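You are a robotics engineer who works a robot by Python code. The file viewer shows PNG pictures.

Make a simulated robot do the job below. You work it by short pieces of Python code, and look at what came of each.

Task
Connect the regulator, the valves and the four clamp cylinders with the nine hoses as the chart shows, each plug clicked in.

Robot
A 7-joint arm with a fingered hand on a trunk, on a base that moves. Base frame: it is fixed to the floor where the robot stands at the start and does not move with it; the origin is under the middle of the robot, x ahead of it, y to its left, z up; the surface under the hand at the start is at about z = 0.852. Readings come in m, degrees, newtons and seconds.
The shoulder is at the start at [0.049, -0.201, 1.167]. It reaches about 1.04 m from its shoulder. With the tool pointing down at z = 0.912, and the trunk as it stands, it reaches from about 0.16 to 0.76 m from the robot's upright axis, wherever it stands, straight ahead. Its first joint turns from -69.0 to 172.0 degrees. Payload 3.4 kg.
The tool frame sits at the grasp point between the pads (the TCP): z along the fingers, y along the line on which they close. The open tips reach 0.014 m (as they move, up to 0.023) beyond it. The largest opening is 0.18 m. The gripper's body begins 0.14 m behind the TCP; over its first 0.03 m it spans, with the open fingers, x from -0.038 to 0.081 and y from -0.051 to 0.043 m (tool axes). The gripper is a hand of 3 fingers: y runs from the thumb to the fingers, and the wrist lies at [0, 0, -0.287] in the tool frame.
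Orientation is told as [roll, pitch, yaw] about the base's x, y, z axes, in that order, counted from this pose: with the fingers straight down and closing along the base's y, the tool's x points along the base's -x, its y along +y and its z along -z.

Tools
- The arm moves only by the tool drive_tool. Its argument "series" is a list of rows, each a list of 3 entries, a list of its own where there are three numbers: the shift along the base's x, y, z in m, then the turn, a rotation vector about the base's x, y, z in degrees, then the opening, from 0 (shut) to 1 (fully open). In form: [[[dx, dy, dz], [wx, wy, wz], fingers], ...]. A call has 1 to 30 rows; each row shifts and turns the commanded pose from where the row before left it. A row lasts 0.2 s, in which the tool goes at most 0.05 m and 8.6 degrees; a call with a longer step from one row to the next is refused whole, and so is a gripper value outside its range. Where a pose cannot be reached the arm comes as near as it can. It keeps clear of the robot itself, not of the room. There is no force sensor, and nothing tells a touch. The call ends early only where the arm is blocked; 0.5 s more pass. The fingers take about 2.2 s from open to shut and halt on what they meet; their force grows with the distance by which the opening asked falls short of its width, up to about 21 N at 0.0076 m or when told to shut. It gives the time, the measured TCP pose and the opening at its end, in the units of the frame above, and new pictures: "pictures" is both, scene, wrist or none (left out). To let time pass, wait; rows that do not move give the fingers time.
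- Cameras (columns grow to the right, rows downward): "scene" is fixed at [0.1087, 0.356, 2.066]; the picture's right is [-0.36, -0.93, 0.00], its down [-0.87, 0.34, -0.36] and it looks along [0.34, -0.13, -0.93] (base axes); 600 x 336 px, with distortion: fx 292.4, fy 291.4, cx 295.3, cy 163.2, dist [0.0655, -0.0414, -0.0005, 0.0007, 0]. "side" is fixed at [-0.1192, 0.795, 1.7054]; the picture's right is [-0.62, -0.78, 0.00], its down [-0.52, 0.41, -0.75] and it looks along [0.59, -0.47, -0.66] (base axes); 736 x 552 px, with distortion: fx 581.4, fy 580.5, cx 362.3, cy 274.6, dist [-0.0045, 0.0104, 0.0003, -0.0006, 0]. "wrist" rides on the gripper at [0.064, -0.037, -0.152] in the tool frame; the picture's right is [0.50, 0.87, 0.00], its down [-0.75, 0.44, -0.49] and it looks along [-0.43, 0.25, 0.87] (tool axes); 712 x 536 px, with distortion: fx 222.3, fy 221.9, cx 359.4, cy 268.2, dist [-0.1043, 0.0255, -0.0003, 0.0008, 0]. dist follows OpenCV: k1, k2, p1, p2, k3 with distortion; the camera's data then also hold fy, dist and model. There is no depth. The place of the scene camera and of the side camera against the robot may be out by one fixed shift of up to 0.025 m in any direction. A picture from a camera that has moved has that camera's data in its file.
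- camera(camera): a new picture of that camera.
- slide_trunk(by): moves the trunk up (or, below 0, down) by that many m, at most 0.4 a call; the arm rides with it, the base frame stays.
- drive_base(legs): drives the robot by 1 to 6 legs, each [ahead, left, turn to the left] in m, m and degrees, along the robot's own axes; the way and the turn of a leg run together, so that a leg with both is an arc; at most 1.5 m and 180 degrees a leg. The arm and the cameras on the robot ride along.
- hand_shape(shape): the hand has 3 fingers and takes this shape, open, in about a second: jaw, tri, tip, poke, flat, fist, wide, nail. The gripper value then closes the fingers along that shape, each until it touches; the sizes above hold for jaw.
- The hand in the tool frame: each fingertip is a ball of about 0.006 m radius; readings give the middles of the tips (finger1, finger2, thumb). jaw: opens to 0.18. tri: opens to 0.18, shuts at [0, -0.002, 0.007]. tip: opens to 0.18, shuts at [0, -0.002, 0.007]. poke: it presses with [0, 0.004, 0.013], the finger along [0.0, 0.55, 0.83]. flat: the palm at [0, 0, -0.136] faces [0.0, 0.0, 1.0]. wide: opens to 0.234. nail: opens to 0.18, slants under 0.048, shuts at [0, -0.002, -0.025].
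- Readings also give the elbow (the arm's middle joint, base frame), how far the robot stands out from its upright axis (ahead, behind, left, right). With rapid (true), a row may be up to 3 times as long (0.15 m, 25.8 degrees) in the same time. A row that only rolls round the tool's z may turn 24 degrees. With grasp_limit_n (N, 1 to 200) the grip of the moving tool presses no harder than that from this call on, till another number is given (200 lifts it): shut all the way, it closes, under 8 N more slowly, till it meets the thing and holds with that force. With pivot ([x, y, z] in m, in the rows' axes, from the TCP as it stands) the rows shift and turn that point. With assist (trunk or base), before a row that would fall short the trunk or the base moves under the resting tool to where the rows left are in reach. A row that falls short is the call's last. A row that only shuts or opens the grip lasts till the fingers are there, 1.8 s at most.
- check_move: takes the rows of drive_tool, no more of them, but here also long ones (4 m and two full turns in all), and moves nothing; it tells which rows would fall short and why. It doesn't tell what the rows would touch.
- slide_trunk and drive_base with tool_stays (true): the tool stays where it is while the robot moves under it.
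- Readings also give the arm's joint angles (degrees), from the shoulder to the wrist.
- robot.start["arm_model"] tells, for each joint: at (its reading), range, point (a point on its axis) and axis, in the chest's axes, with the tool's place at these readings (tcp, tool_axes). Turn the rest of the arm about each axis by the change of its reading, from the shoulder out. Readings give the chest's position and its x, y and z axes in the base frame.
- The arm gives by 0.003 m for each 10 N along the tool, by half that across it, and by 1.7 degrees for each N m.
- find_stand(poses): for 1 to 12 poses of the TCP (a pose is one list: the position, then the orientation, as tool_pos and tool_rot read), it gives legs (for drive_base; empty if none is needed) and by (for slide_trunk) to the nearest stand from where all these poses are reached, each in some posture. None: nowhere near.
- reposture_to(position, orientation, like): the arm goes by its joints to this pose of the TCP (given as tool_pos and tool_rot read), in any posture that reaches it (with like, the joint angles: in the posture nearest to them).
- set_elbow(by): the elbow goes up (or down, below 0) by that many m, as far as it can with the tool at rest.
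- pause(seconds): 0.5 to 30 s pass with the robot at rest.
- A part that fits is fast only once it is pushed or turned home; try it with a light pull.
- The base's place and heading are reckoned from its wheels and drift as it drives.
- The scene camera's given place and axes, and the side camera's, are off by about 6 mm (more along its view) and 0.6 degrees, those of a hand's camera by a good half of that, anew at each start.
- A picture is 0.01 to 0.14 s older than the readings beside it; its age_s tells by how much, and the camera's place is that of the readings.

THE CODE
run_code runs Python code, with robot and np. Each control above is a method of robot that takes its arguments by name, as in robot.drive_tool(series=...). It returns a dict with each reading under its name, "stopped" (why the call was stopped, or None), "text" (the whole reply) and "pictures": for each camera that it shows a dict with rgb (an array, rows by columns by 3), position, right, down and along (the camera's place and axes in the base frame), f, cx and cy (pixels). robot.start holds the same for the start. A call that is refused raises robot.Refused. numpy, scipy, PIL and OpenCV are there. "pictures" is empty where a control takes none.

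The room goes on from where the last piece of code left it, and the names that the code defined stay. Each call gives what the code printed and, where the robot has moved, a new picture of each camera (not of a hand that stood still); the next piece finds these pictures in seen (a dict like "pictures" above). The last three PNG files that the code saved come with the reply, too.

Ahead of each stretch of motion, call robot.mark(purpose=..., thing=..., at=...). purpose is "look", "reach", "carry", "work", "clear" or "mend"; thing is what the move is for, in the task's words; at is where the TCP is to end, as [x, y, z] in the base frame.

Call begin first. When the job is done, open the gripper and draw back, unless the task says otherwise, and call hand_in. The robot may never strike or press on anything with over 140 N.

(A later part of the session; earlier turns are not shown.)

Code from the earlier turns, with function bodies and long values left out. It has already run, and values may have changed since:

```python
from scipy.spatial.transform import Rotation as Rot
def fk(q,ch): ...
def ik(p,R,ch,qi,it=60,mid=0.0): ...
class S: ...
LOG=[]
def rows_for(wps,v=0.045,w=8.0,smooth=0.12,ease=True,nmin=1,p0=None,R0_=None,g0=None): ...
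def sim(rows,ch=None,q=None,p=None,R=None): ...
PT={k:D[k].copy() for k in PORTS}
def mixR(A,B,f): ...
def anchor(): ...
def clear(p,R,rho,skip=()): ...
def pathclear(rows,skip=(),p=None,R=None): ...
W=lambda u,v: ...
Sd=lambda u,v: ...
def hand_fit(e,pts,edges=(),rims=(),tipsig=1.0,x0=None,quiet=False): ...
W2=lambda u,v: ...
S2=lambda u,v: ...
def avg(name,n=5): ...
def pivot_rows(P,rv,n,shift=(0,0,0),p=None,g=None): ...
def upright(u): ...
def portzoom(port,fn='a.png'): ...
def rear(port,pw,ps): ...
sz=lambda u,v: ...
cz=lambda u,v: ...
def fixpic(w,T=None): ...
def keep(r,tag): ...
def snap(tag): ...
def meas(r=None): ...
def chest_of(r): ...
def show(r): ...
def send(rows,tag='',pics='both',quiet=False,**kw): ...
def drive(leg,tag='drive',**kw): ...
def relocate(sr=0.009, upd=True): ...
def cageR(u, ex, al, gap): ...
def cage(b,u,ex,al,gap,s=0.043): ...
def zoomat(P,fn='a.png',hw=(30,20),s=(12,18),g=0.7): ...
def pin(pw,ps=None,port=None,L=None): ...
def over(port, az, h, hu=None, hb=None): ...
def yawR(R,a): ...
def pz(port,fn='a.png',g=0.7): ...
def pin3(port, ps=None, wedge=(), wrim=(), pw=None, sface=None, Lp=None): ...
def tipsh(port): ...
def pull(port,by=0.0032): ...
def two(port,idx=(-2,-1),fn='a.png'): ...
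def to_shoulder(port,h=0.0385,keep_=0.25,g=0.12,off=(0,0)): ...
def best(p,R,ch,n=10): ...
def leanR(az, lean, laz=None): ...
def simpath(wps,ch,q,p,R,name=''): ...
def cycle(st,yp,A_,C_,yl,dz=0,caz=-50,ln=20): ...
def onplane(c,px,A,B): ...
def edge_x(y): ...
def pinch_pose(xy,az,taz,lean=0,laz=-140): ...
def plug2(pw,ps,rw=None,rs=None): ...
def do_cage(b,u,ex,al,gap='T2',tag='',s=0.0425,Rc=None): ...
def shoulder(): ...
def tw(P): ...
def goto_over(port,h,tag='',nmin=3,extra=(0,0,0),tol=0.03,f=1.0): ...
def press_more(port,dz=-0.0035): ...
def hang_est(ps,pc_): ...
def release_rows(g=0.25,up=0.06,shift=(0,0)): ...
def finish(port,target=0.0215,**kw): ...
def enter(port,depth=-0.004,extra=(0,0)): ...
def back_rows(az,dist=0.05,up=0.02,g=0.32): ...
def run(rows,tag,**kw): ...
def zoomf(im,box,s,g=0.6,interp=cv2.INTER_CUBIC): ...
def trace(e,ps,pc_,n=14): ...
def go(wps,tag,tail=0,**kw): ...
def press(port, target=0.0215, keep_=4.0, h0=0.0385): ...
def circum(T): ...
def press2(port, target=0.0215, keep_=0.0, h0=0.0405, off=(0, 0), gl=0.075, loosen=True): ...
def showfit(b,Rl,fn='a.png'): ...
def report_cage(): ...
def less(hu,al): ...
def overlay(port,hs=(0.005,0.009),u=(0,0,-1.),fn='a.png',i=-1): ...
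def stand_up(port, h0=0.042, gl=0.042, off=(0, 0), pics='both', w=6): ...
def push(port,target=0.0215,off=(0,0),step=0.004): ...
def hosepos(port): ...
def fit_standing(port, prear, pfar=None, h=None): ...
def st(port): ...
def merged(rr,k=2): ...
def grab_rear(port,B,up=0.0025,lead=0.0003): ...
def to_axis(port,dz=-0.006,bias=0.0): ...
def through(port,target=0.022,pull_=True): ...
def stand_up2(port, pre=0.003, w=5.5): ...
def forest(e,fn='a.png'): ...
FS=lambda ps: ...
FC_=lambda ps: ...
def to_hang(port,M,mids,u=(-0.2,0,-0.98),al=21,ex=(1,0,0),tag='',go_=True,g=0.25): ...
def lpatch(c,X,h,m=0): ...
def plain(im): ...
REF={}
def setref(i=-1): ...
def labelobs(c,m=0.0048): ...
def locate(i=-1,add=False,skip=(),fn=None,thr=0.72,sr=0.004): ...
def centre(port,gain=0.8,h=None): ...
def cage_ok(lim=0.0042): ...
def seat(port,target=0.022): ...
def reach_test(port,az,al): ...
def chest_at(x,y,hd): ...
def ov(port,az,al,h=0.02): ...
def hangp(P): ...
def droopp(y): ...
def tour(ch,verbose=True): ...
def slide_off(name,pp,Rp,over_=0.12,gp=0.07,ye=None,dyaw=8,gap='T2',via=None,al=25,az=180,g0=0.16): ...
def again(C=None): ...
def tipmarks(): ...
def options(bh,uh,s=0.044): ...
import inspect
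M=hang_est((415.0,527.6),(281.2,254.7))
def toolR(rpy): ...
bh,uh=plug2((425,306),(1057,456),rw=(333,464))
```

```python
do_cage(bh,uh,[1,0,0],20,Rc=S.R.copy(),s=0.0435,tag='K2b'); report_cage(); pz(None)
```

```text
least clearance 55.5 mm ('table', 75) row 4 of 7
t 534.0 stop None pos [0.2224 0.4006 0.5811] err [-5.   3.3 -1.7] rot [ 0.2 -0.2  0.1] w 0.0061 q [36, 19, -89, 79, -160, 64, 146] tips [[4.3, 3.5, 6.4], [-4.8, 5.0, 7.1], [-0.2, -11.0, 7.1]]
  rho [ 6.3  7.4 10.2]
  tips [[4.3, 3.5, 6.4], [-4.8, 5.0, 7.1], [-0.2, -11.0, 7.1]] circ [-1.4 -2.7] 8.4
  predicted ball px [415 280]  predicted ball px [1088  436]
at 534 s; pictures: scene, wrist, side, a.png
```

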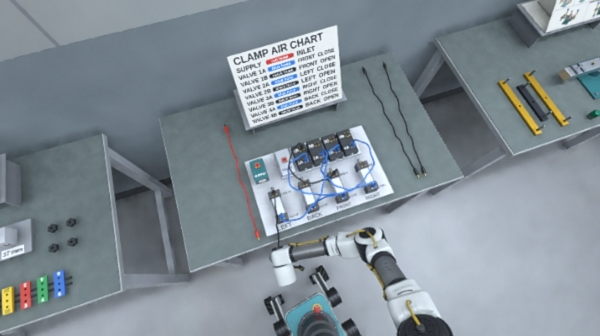

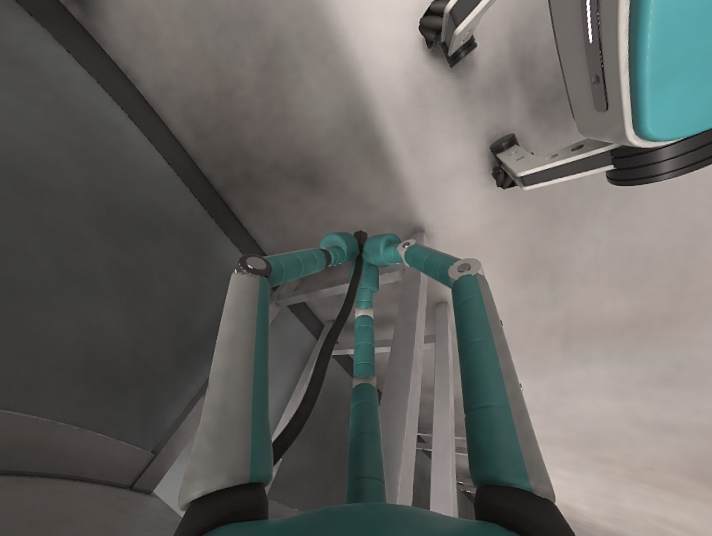

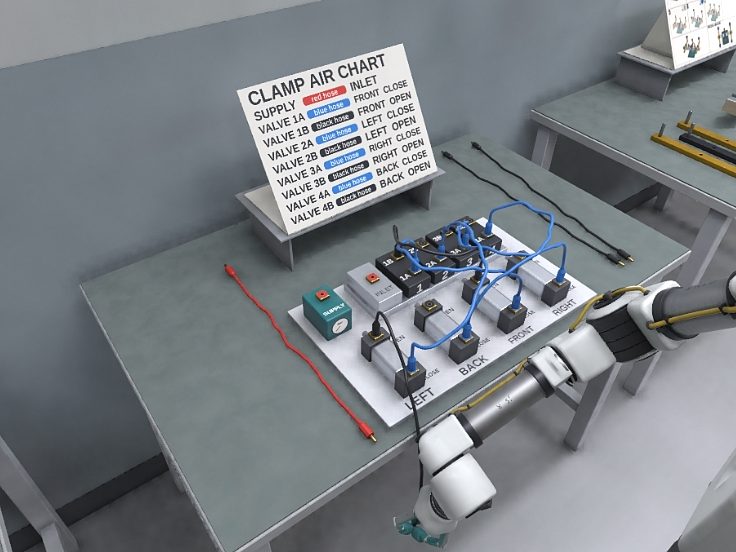

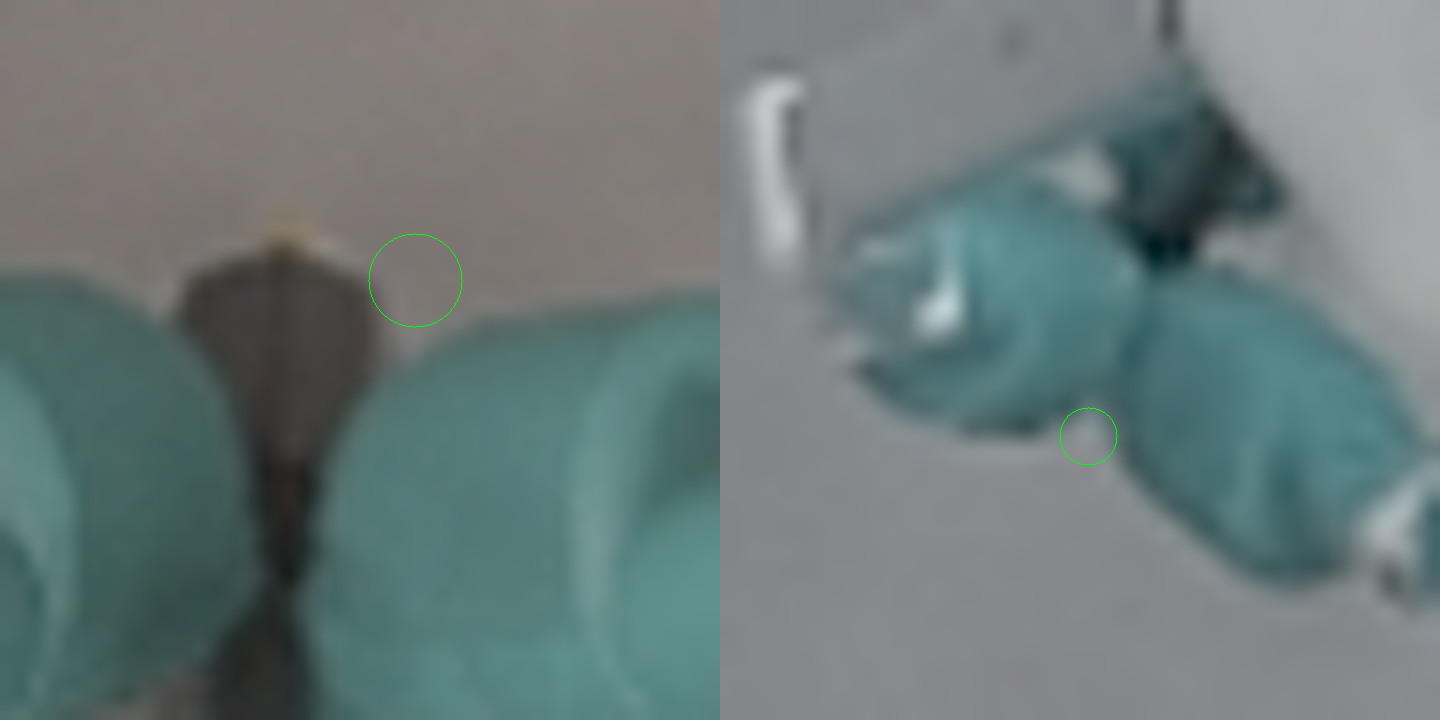

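```python
e=LOG[-1]; print(e['tcp'][0],meas()[0],S.p, LOG[-2]['tcp'][0])
pin((290,255),L=0.046)
for az in (40,50,60,70,80):
    hu=less(S.hu,10); hb=np.array([0,0,0.007])+0.046*hu
    pI,RI=over('2B',az,0.022,hu=hu,hb=hb); print(az,pI.round(3),RI[:,2].round(2),[ (round(c[0]*1e3),c[1]) for c in (clear(pI,RI,0.012),clear(pI-[0,0,0.03],RI,0.012,skip=('2B',)))])
forest(LOG[-1],'b.png')
```

```text
[0.2254 0.3998 0.5811] [0.2224 0.4006 0.5811] [0.2274 0.3972 0.5828] [0.2046 0.3916 0.6202]
  hb [ 4.6 -3.1 52.5] L 46.0 hu [ 0.102 -0.058  0.993] alpha 6.7 res 0 axis [ 0.243 -0.096 -0.965] 
40 [0.579 0.085 0.985] [-0.16  0.06 -0.98] [(60, 'p2B'), (30, 'p2B')]
50 [0.579 0.085 0.985] [-0.17  0.03 -0.98] [(60, 'p2B'), (30, 'p2B')]
60 [0.579 0.085 0.985] [-0.17  0.   -0.98] [(60, 'p2B'), (30, 'p2B')]
70 [0.579 0.086 0.985] [-0.17 -0.03 -0.98] [(60, 'p2B'), (30, 'p2B')]
80 [0.579 0.086 0.985] [-0.16 -0.06 -0.98] [(60, 'p2B'), (30, 'p2B')]
at 534 s; pictures: b.png
```

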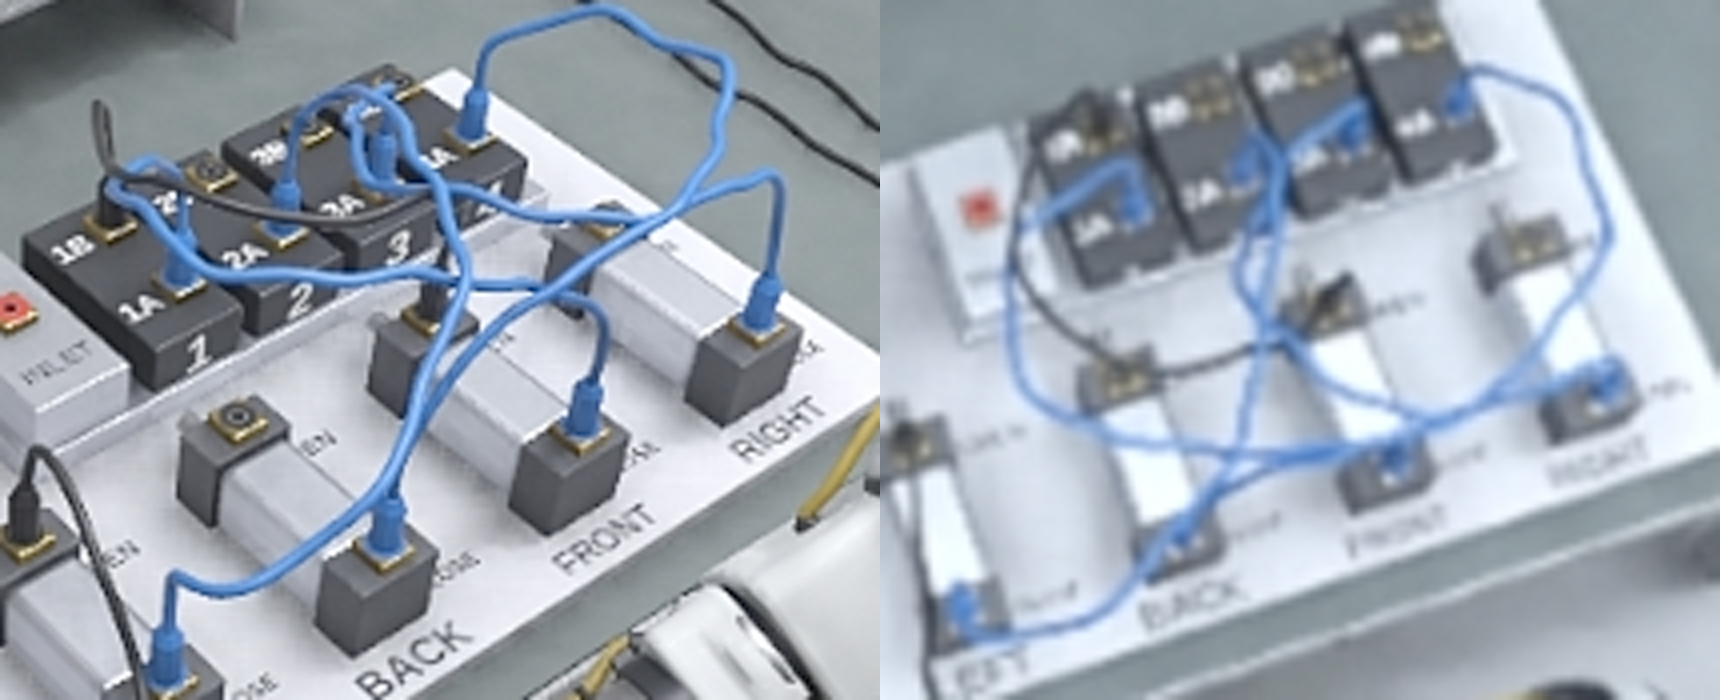

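```python
anchor(); hu=np.array([0.16,0.02,0.987]); hb=np.array([0.002,0,0.007])+0.046*hu
pI,RI=over('2B',60,0.024,hu=hu,hb=hb); print(pI,RI[:,2])
wps=[(S.p+[-0.028,0,0.07],S.R,None,0.03),((0.18,0.39,0.90),leanR(-58,12,190)),((0.20,0.355,1.12),leanR(-42,8,200)),((0.33,0.24,1.215),leanR(-8,5,190)),((0.53,0.105,1.205),mixR(leanR(48,0),RI,0.5)),(pI+[0,0,0.12],RI),(pI,RI,None,0.028)]
rr=rows_for(wps,smooth=0.1); pathclear(rr); sim(rr); o=robot.check_move(series=merged(rr)+[[[0,0,-0.04],[0,0,0],S.g]]); print(o['text'][:500])
```

```text
[0.5766 0.0857 0.9875] [-0.1287  0.0971 -0.987 ]
  least clearance 56.9 mm ('table', 59) row 4 of 33
sim n 33 q [ 84.  24. -96.   7. -78.  91. -70.] worst 0.0002 margin 5 elbow [0.26 0.08 1.3 ]
every row is in reach
fingertips at the last pose, as now bent (base frame): [[0.579, 0.079, 0.939], [0.57, 0.083, 0.939], [0.582, 0.094, 0.939]]
at 534 s; pictures: scene, wrist, side
```

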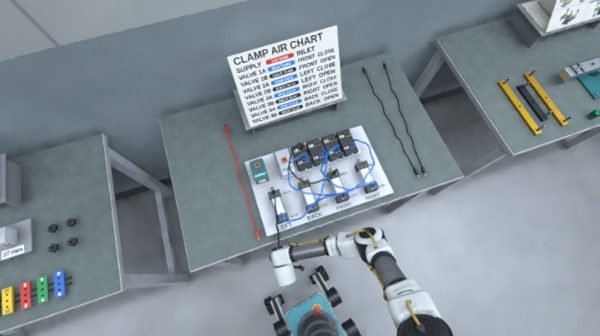

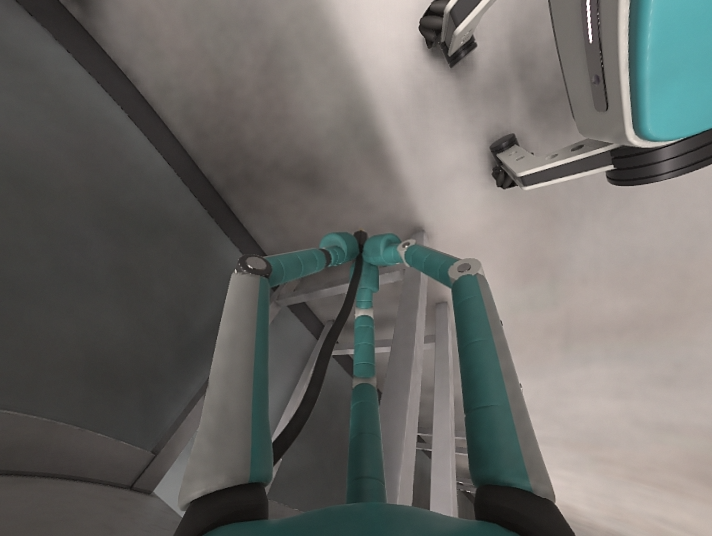

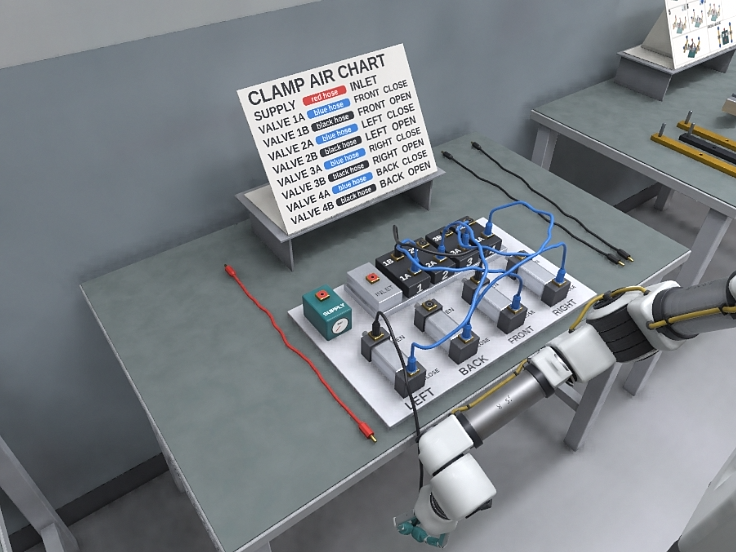

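```python
ch0=chest_of(S.r)
def tour2(ch,verbose=True):
    sh=fk(np.array(S.r['joint angles']),ch)[2][1]; twd=lambda P:np.degrees(np.arctan2(sh[1]-P[1],sh[0]-P[0]))
    top=lambda y:((0.15,y,1.335),leanR(0,15,twd((0.15,y))))
    L=lambda P,az:(P,leanR(az,0))
    seqs=[('2B',[L((0.53,0.105,1.2),48),ov('2B',60,20)]),
      ('k4 pick',[L((0.57,0.06,1.17),55),L((0.5,-0.2,1.17),-10),L((0.35,-0.3,1.0),-75),L((0.317,-0.304,0.853),-85)]),('droop',[droopp(-0.3)]),('top',[top(-0.3)]),('RO',[L((0.15,-0.24,1.1),100),L((0.27,-0.16,1.02),120),ov('RO',122,22)]),
      ('hang',[L((0.25,-0.16,1.03),50),L((0.14,-0.15,0.9),-20),hangp((0.21,-0.13,0.53))]),('3B',[L((0.18,-0.17,1.0),-30),L((0.35,-0.17,1.15),40),L((0.57,-0.02,1.17),130),ov('3B',140,18)]),
      ('k3',[L((0.55,-0.1,1.15),90),L((0.42,-0.25,1.0),-20),L((0.32,-0.275,0.853),-85),droopp(-0.275),top(-0.275)]),('4B',[L((0.15,-0.24,1.1),100),L((0.27,-0.18,1.02),120),ov('4B',125,22)]),
      ('hang',[L((0.3,-0.18,1.03),50),L((0.14,-0.18,0.9),-20),hangp((0.19,-0.17,0.70))]),('BO',[L((0.22,-0.16,1.05),-60),L((0.36,0,1.2),-70),L((0.44,0.19,1.2),-95),ov('BO',-100,13)]),
      ('red',[L((0.43,0.2,1.2),-95),L((0.36,0.45,1.15),-85),L((0.317,0.451,0.853),-82)]),('droop',[droopp(0.46)]),('top',[top(0.5)]),('INL',[L((0.15,0.47,1.08),70),L((0.4,0.45,1.02),75),ov('INL',75,22)]),
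      ('hang',[L((0.4,0.45,1.05),30),L((0.15,0.46,0.93),-30),hangp((0.19,0.45,0.7))]),('SUP',[L((0.22,0.47,1.05),-70),L((0.5,0.45,1.1),-100),ov('SUP',-130,13)])]
    q=np.array([67,35,-68,67,-89,86,-0.]); p0=np.array([0.36,0.22,1.21]); R_=leanR(-8,0); q,_=ik(p0,R_,ch,q); p=p0; R=R_; out=[]
    for n,w in seqs:
        rows=rows_for(w,p0=p,R0_=R,smooth=0.08); worst=0; q4=[999,0]
        for d,wv,g in rows:
            p=p+d; R=Rot.from_rotvec(np.radians(wv)).as_matrix()@R; q,e=ik(p,R,ch,q,it=8,mid=0.05); worst=max(worst,e); q4=[min(q4[0],q[3]),max(q4[1],q[3])]
        if verbose: print('  %-8s'%n,'err %.4f'%worst,'q4 %d-%d'%tuple(q4),q.round(0).astype(int).tolist(),fk(q,ch)[2][3].round(2))
for st_ in ((-0.085,0.33,7.6),(-0.065,0.31,7.6),(-0.06,0.29,0)):
    ch=chest_at(*st_); print(st_,fk(np.array(S.r['joint angles']),ch)[2][1].round(3)); tour2(ch)
```

```text
(-0.085, 0.33, 7.6) [-0.04   0.135  1.347]
  2B       err 0.0001 q4 43-105 [80, 45, -91, 44, -71, 89, -57] [ 0.28 -0.07  1.3 ]
  k4 pick  err 0.0001 q4 48-74 [83, 93, -119, 71, -77, 56, 67] [ 0.02 -0.25  1.33]
  droop    err 0.0000 q4 71-75 [69, 94, -117, 75, -78, 58, 44] [ 0.   -0.25  1.33]
  top      err 0.0001 q4 78-106 [64, 132, -43, 99, -79, 104, -17] [-0.21 -0.19  1.47]
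  RO       err 0.0001 q4 68-111 [76, 63, -85, 69, -90, 102, -110] [ 0.2  -0.17  1.3 ]
  hang     err 0.0000 q4 71-119 [31, 70, -101, 81, -149, 14, 130] [ 0.08 -0.2   1.21]
  3B       err 0.0001 q4 33-117 [82, 36, -87, 34, -97, 101, -136] [ 0.31 -0.02  1.3 ]
  k3       err 0.0000 q4 36-110 [65, 133, -41, 103, -78, 104, -14] [-0.21 -0.19  1.47]
  4B       err 0.0042 q4 2-110 [83, 27, -87, 2, -99, 103, -145] [0.33 0.04 1.3 ]
  hang     err 0.0002 q4 17-114 [66, 99, -126, 102, -116, 18, 89] [-0.02 -0.25  1.34]
  BO       err 0.0002 q4 96-116 [83, 48, -91, 107, -109, 88, 166] [ 0.27 -0.09  1.31]
  red      err 0.0000 q4 90-106 [83, 13, -112, 91, -98, 67, 170] [0.34 0.13 1.28]
  droop    err 0.0000 q4 88-90 [72, 12, -111, 89, -92, 66, 145] [0.32 0.13 1.22]
  top      err 0.0000 q4 91-116 [119, 12, -72, 110, -66, 91, 113] [0.29 0.13 1.54]
  INL      err 0.0001 q4 45-117 [82, 31, -94, 45, -69, 89, -57] [0.32 0.01 1.29]
  hang     err 0.0001 q4 52-114 [54, 11, -103, 104, -144, 86, 169] [0.27 0.13 1.11]
  SUP      err 0.0001 q4 57-113 [70, 11, -58, 58, -135, 107, 172] [0.33 0.14 1.23]
(-0.065, 0.31, 7.6) [-0.02   0.115  1.347]
  2B       err 0.0001 q4 52-108 [80, 47, -91, 52, -71, 86, -51] [ 0.29 -0.11  1.3 ]
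  k4 pick  err 0.0000 q4 56-81 [86, 96, -120, 78, -81, 57, 72] [ 0.02 -0.27  1.33]
  droop    err 0.0000 q4 78-81 [71, 97, -119, 81, -81, 58, 48] [ 0.01 -0.27  1.34]
  top      err 0.0001 q4 84-111 [67, 135, -43, 103, -78, 105, -16] [-0.2  -0.2   1.47]
  RO       err 0.0001 q4 75-116 [77, 65, -87, 75, -88, 101, -106] [ 0.21 -0.19  1.3 ]
  hang     err 0.0001 q4 78-123 [29, 70, -99, 86, -160, 19, 141] [ 0.1  -0.22  1.2 ]
  3B       err 0.0001 q4 43-122 [81, 39, -86, 44, -97, 102, -129] [ 0.32 -0.06  1.3 ]
  k3       err 0.0001 q4 46-115 [66, 136, -42, 107, -76, 105, -12] [-0.21 -0.2   1.47]
  4B       err 0.0001 q4 24-115 [82, 37, -90, 25, -93, 104, -132] [ 0.33 -0.05  1.3 ]
  hang     err 0.0002 q4 33-119 [75, 101, -134, 107, -126, 22, 97] [-0.02 -0.27  1.34]
  BO       err 0.0001 q4 99-121 [83, 46, -92, 109, -109, 89, 171] [ 0.3  -0.1   1.31]
  red      err 0.0001 q4 91-109 [101, -3, -138, 91, -75, 42, 172] [0.35 0.21 1.4 ]
  droop    err 0.0000 q4 88-91 [82, 3, -126, 89, -80, 53, 147] [0.36 0.17 1.28]
  top      err 0.0000 q4 91-115 [127, 10, -78, 109, -61, 83, 112] [0.29 0.12 1.58]
  INL      err 0.0001 q4 52-116 [83, 33, -98, 52, -67, 86, -53] [ 0.34 -0.02  1.3 ]
  hang     err 0.0001 q4 58-112 [51, 8, -101, 103, -146, 89, 169] [0.27 0.13 1.1 ]
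  SUP      err 0.0018 q4 61-112 [65, 8, -50, 62, -143, 112, 172] [0.34 0.13 1.21]
(-0.06, 0.29, 0) [-0.041  0.091  1.347]
  2B       err 0.0001 q4 45-103 [81, 35, -91, 46, -73, 88, -52] [ 0.29 -0.1   1.29]
  k4 pick  err 0.0001 q4 50-82 [83, 86, -116, 79, -83, 58, 76] [ 0.01 -0.29  1.33]
  droop    err 0.0000 q4 79-82 [74, 89, -117, 82, -86, 62, 53] [-0.01 -0.29  1.32]
  top      err 0.0001 q4 86-113 [63, 124, -35, 106, -78, 107, -10] [-0.21 -0.24  1.46]
  RO       err 0.0001 q4 71-117 [75, 53, -81, 72, -92, 105, -105] [ 0.21 -0.2   1.28]
  hang     err 0.0001 q4 74-124 [35, 65, -100, 85, -149, 22, 125] [ 0.06 -0.25  1.19]
  3B       err 0.0001 q4 34-123 [85, 25, -96, 35, -90, 99, -132] [ 0.32 -0.04  1.31]
  k3       err 0.0000 q4 38-117 [62, 125, -33, 109, -76, 107, -6] [-0.21 -0.24  1.47]
  4B       err 0.0002 q4 9-117 [83, 20, -86, 9, -100, 104, -138] [ 0.33 -0.01  1.3 ]
  hang     err 0.0001 q4 24-120 [63, 92, -118, 109, -129, 27, 102] [-0.03 -0.29  1.33]
  BO       err 0.0002 q4 95-122 [91, 33, -102, 104, -105, 84, 172] [ 0.3  -0.09  1.34]
  red      err 0.0000 q4 84-103 [85, -2, -117, 84, -92, 63, 170] [0.34 0.13 1.3 ]
  droop    err 0.0000 q4 82-84 [74, -2, -115, 82, -88, 65, 144] [0.32 0.14 1.23]
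  top      err 0.0000 q4 85-109 [120, 0, -70, 104, -67, 89, 111] [0.29 0.12 1.55]
  INL      err 0.0001 q4 43-110 [82, 19, -95, 43, -69, 88, -55] [ 0.33 -0.01  1.29]
  hang     err 0.0001 q4 50-107 [54, -1, -107, 97, -142, 86, 169] [0.26 0.13 1.11]
  SUP      err 0.0000 q4 50-106 [72, -3, -60, 51, -137, 105, 172] [0.33 0.14 1.24]
at 534 s; pictures: none, as the robot has not moved
```

```python
robot.mark(purpose='carry',thing='black hose plug to valve 2B',at=pI.tolist())
wps=[(S.p+[-0.028,0,0.07],S.R,None,0.03),((0.18,0.39,0.90),leanR(-58,12,190)),((0.19,0.36,1.12),leanR(-42,8,200)),((0.25,0.275,1.215),leanR(-10,5,190))]
r=go(wps,'K2 lifted',smooth=0.1)
if r is not None and not r['stopped']:
    print(report_cage())
    if cage_ok(): drive([0.09,-0.0426,0],'K2 drive')
```

```text
least clearance 56.9 mm ('table', 56) row 5 of 19
sim n 19 q [103.  49. -80. 116. -78. 102.  86.] worst 0.0 margin 6 elbow [ 0.18 -0.07  1.41]
t 539.3 stop None pos [0.2497 0.2746 1.2121] err [-0.3 -0.4 -2.9] rot [-0.  -0.1 -0.2] w 0.0061 q [101, 48, -77, 117, -79, 104, 88] tips [[4.3, 3.5, 6.4], [-4.8, 5.0, 7.1], [-0.2, -11.0, 7.1]]
  tips [[4.3, 3.5, 6.4], [-4.8, 5.0, 7.1], [-0.2, -11.0, 7.1]] circ [-1.4 -2.7] 8.4
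None
t 541.4 stop None pos [0.345  0.2454 1.2114] err [0. 0. 0.] rot [0. 0. 0.] w 0.0061 q [101, 48, -77, 117, -79, 104, 88] tips [[4.3, 3.5, 6.4], [-4.8, 5.0, 7.1], [-0.2, -11.0, 7.1]]
  base [-0.0683, 0.3277, 7.7] None
at 541 s; pictures: scene, wrist, side
```

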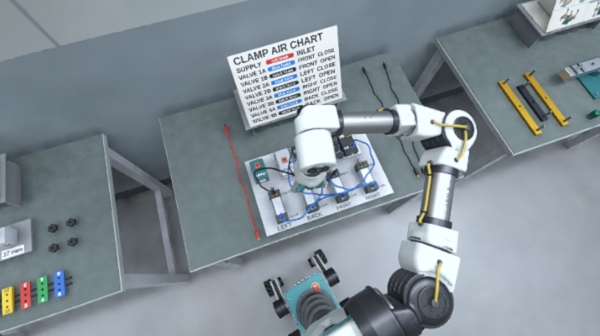

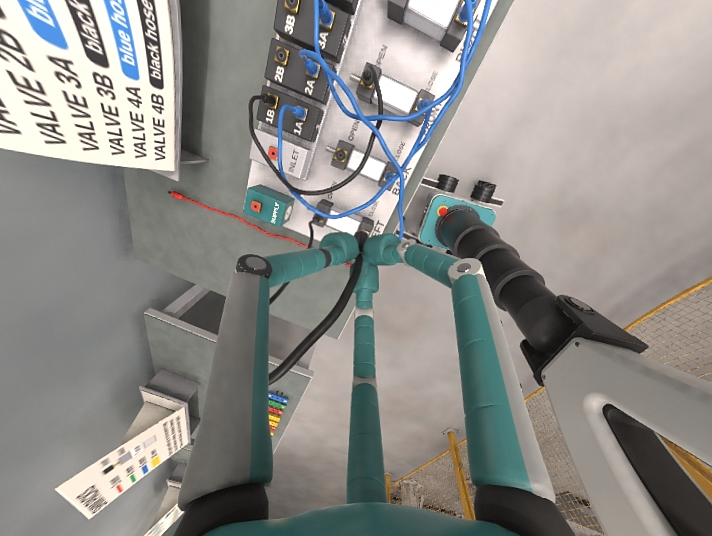

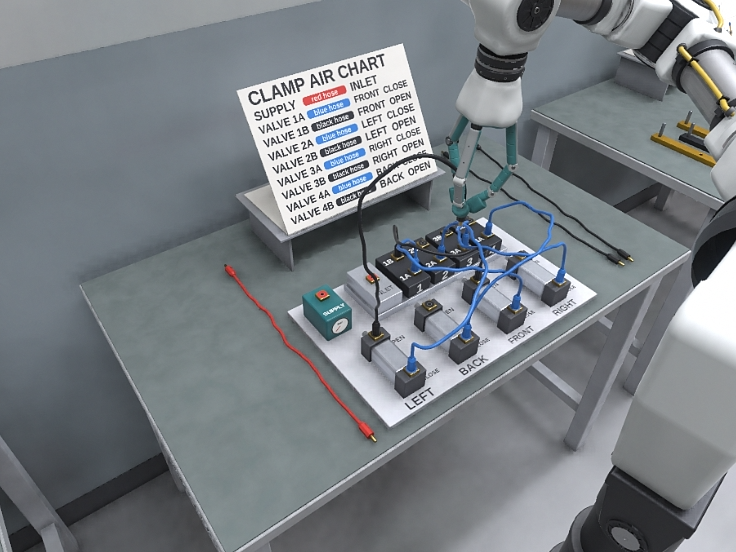

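```python
wps=[((0.53,0.105,1.205),mixR(leanR(48,0),RI,0.5)),(pI+[0,0,0.12],RI),(pI,RI,None,0.028)]
r=go(wps,'above 2B',smooth=0.1,tail=1)
if r is not None and not r['stopped']:
    REF.clear(); relocate(); locate(); setref(); report=print((np.array(S.r['fingertips'])*1e3).round(1).tolist()); pz('2B')
```

```text
least clearance 62.1 mm ('p2B', 0) row 15 of 16
sim n 16 q [ 88.  47. -99.  60. -78.  85. -41.] worst 0.0002 margin 13 elbow [ 0.29 -0.09  1.32]
t 546.1 stop None pos [0.5777 0.0835 0.9862] err [ 1.1 -2.2 -1.3] rot [-0.1 -0.4 -0.1] w 0.0065 q [80, 48, -84, 62, -88, 90, -40] tips [[4.3, 3.5, 6.4], [-6.1, 5.2, 6.9], [-0.2, -11.0, 7.1]]
  offsets {'SUP': [-2.0, 3.5], 'INL': [-1.9, 2.6], '2B': [-1.6, 2.0], '3B': [-1.6, 1.8], '4B': [-1.5, 1.7]}
  relocate [ 1.3 -1.8 -0.7] [-0.06 -0.01 -0.02] res [0.1 0.1 0.  0.  0. ]
  located with SUP INL 2B 3B 4B res 0.1 tcp-S.p [ 0.8 -3.  -0.9] rot [-0.02 -0.18 -0.27]
  label references ['1Bl', '2Bl', '3Bl', '4Bl', 'inl']
[[4.3, 3.5, 6.4], [-6.1, 5.2, 6.9], [-0.2, -11.0, 7.1]]
  predicted ball px [365 270]  predicted ball px [1083  487]
at 546 s; pictures: scene, wrist, side, a.png
```

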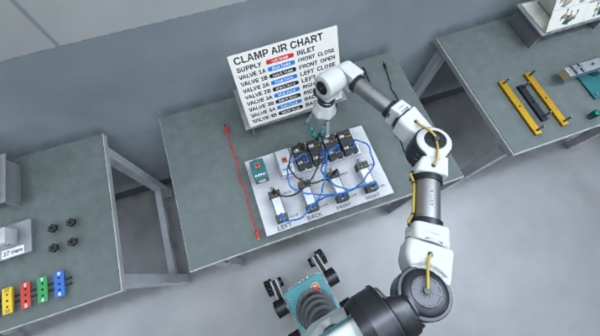

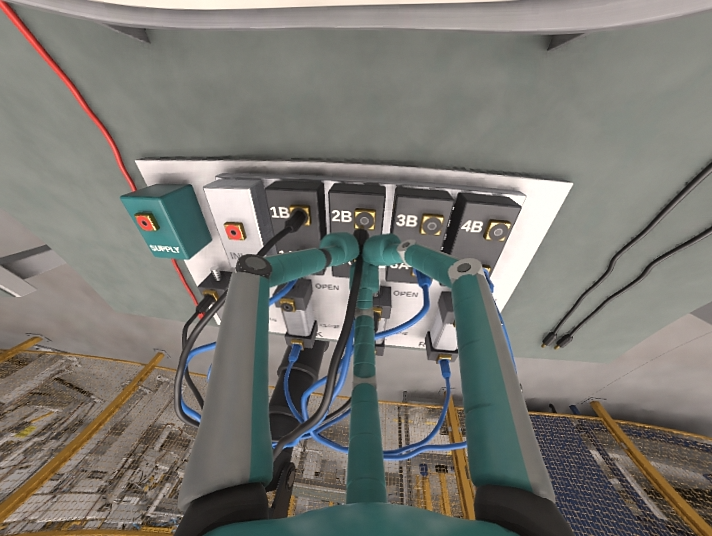

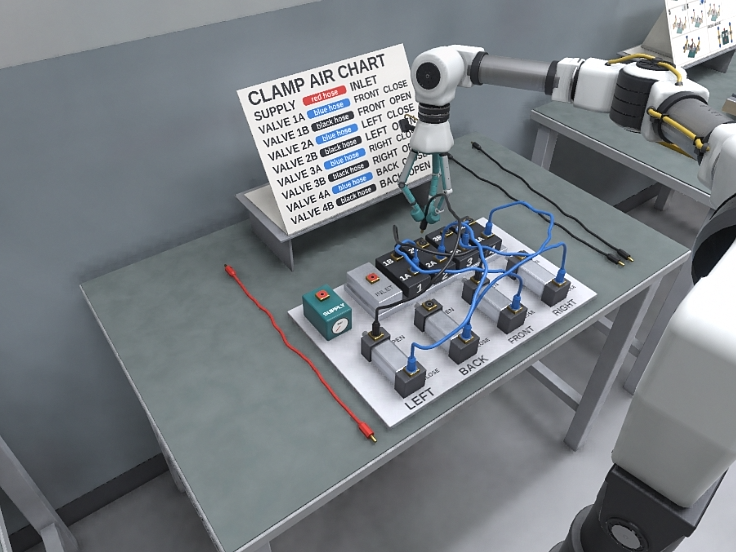

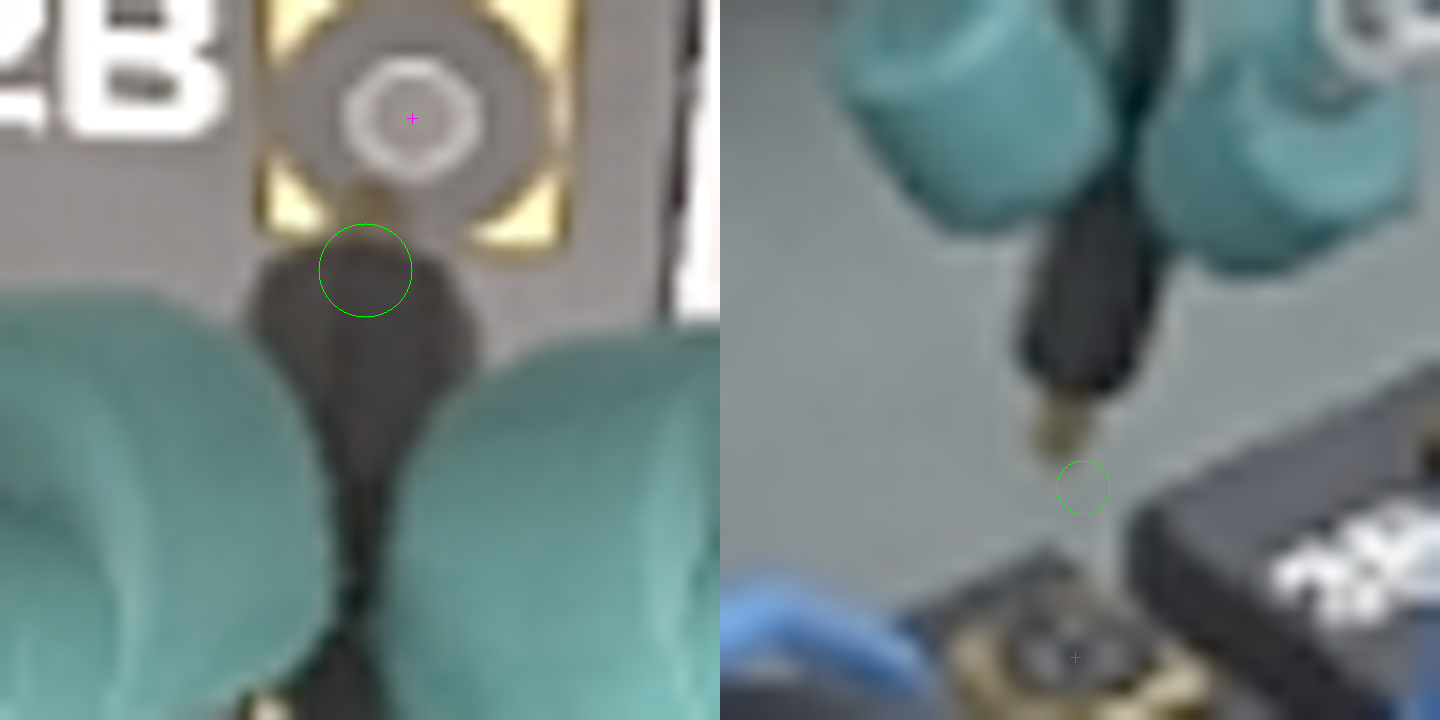

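```python
pin((370,221),(1056,441),port='2B')
pin3('2B',pw=(370,221),ps=(1056,441))
```

```text
hb [ 8.6 -5.1 48.9] L 43.3 hu [ 0.206 -0.108  0.972] alpha 13.5 res [[-0.1, -0.1], [0.1, -0.0]] axis [ 0.109  0.086 -0.99 ] ball-port [ 5.1  0.4 26.8]
  hb [ 8.7 -5.2 48.9] L 43.3 alpha 14.5 axis [ 0.119  0.037 -0.992] ball-port [ 5.2  0.5 26.9] sd [0.44 0.33 0.74] res [0.0, -0.0, 0.0, 0.3, -0.1, -0.2, -0.2]
at 546 s; pictures: none, as the robot has not moved
```

```python
goto_over('2B',0.0055,f=0.8)
```

```text
t 547.2 stop None pos [0.5768 0.0818 0.9677] err [-1.4 -0.2  2.2] rot [0.  0.  0.3] w 0.0066 q [79, 43, -85, 53, -88, 94, -43] tips [[4.3, 3.5, 6.4], [-6.1, 5.2, 6.9], [-0.2, -11.0, 7.1]]
  located with SUP INL 3B 4B 1Bl 2Bl 3Bl 4Bl res 0.13 tcp-S.p [-0.8  0.8  2.2] rot [ 0.1   0.08 -0.01]
  ball-port [-0.8  0.9  7.7] axis [ 0.022  0.009 -1.   ]
  predicted ball px [369 250]  predicted ball px [1080  468]
at 547 s; pictures: scene, wrist, side, a.png
```

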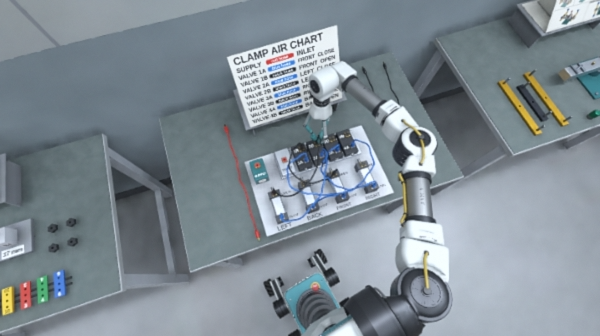

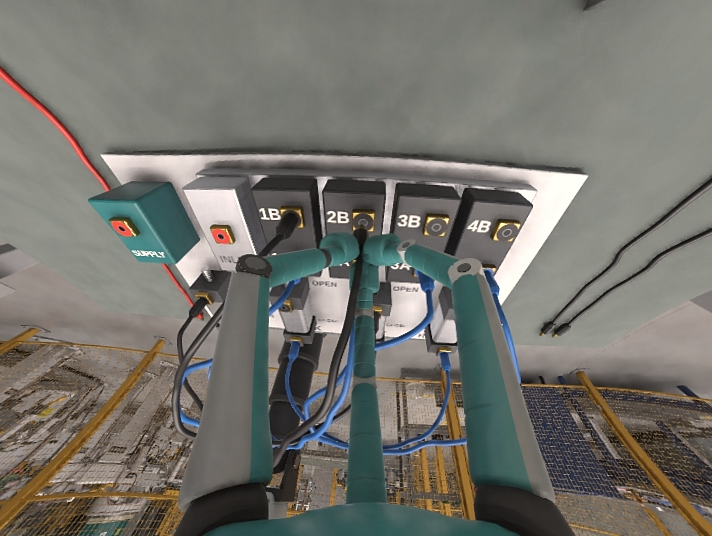

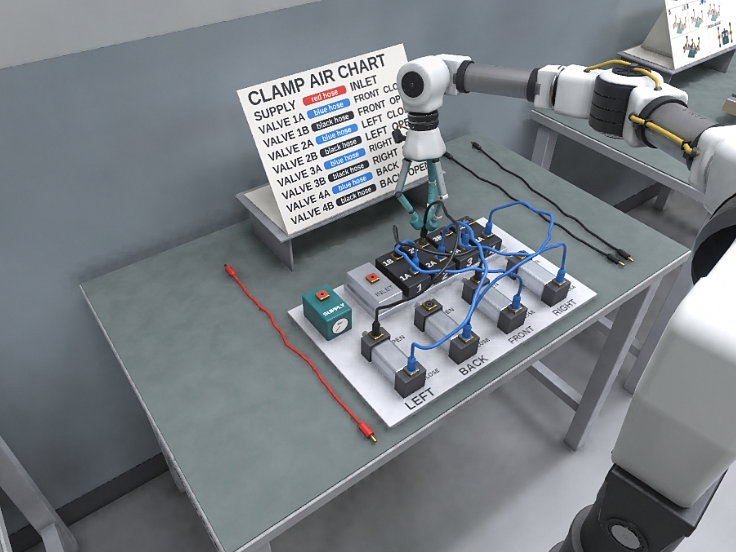

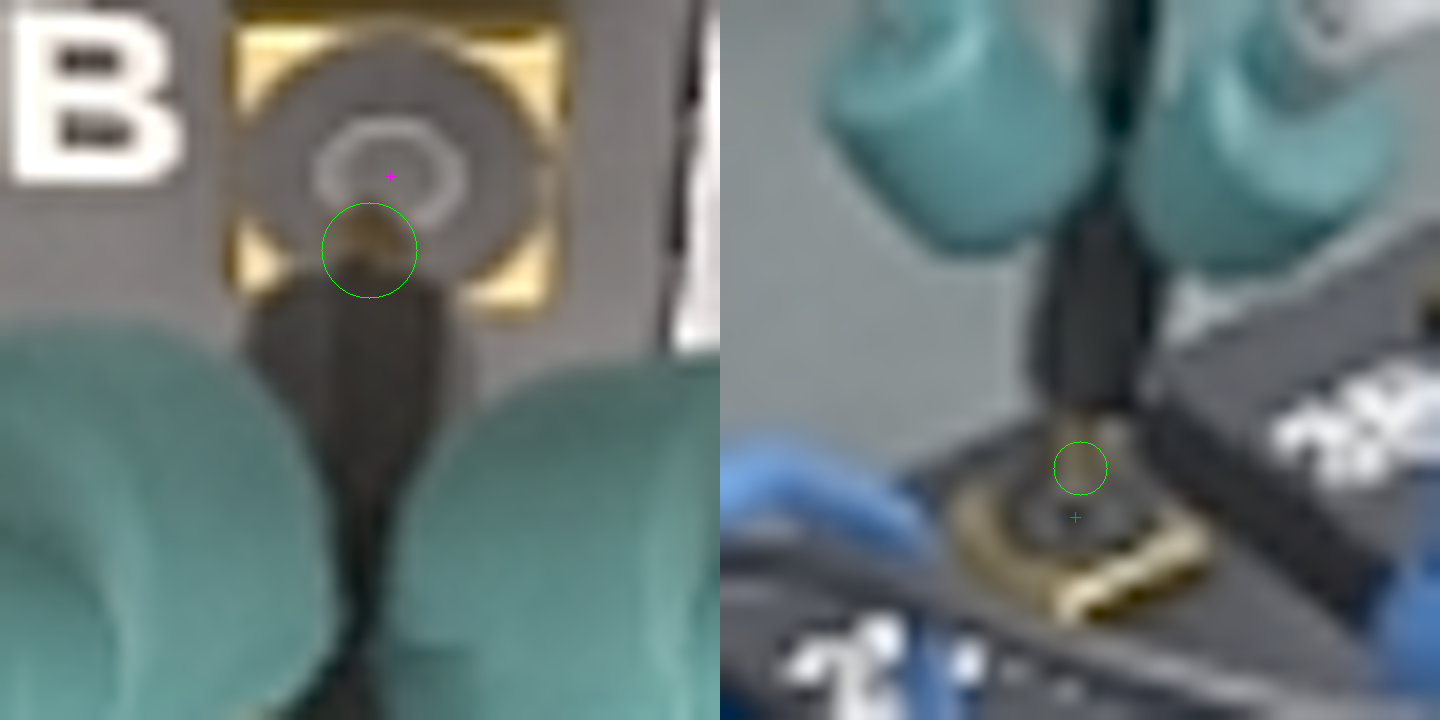

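```python
robot.mark(purpose='work',thing='press black plug into valve 2B',at=(PT['2B']+[0,0,0.038]).tolist())
enter('2B',depth=-0.007); print((np.array(S.r['fingertips'])*1e3).round(1).tolist())
```

```text
located with SUP INL 3B 4B 1Bl 2Bl 3Bl 4Bl res 0.23 tcp-S.p [-0.5  0.6  1.1] rot [-0.01 -0.09  0.1 ]
  entered: ball-port [-0.4  0.6 -5.9] give 1.1
[[4.3, 3.5, 6.4], [-6.1, 5.2, 6.9], [-0.2, -11.0, 7.1]]
at 549 s; pictures: scene, wrist, side
```

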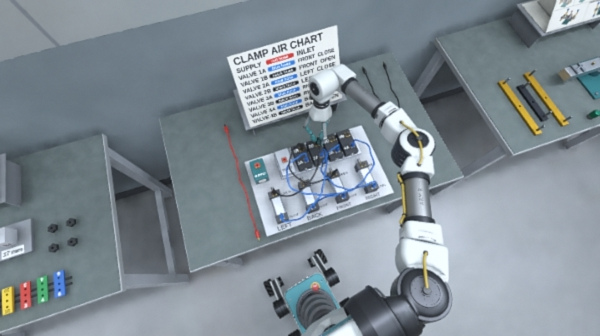

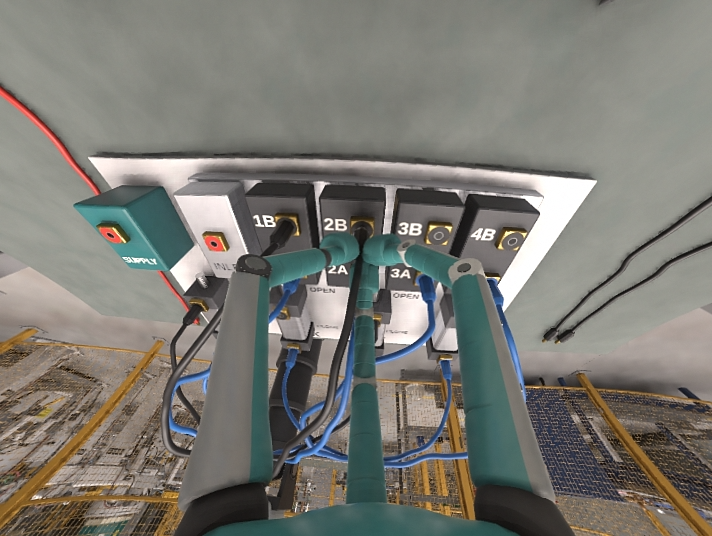

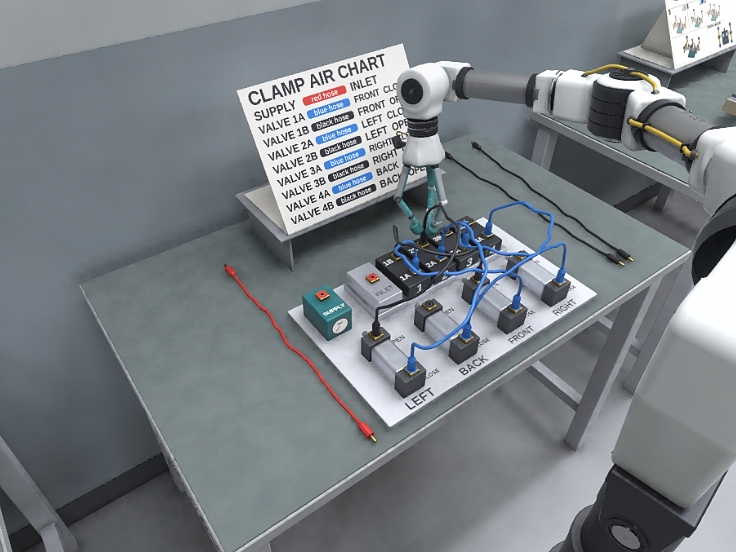

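```python
seat('2B')
```

```text
located with SUP INL 3B 4B 1Bl 4Bl res 0.14 tcp-S.p [-0.5  0.4  2.2] rot [-0.11  0.32  0.26]
  hose [-0.2 -0.  36.2] tips [ 0.3 -3.2 36. ] give 2.2 [[4.3, 3.5, 6.4], [-6.1, 5.2, 6.9], [-0.2, -11.0, 7.1]] circ [-2.  -2.5] 8.7
  located with SUP INL 4B 1Bl 4Bl res 0.17 tcp-S.p [-0.1  1.   4.2] rot [-0.01  0.25  0.29]
  hose [-0.3  0.7 30.2] tips [ 0.9 -2.6 30.1] give 4.2 [[4.3, 3.5, 6.4], [-5.1, 6.4, 7.2], [-0.2, -11.0, 7.1]] circ [-2.6 -2.3] 9.0
  located with SUP INL 4B 1Bl 4Bl res 0.32 tcp-S.p [-1.1  1.7  6.6] rot [0.07 0.13 0.31]
  hose [-0.7 -1.3 29.9] tips [ 0.1 -2.3 28.6] give 6.6 [[4.9, 4.0, 4.4], [-5.1, 6.0, 5.7], [-0.5, -8.0, 7.0]] circ [-1.2 -0.5] 7.6
  located with SUP INL 3B 4B 1Bl 4Bl res 0.22 tcp-S.p [-2.3  0.9 -2.9] rot [-0.09  0.56  0.27]
  pulled: tips [-1.2 -3.2 31.2] give -2.9 mm
[[5.0, 2.2, 4.7], [-0.6, 5.1, 5.6], [-0.2, -9.5, 7.2]]
at 553 s; pictures: scene, wrist, side, b.png, a.png
```

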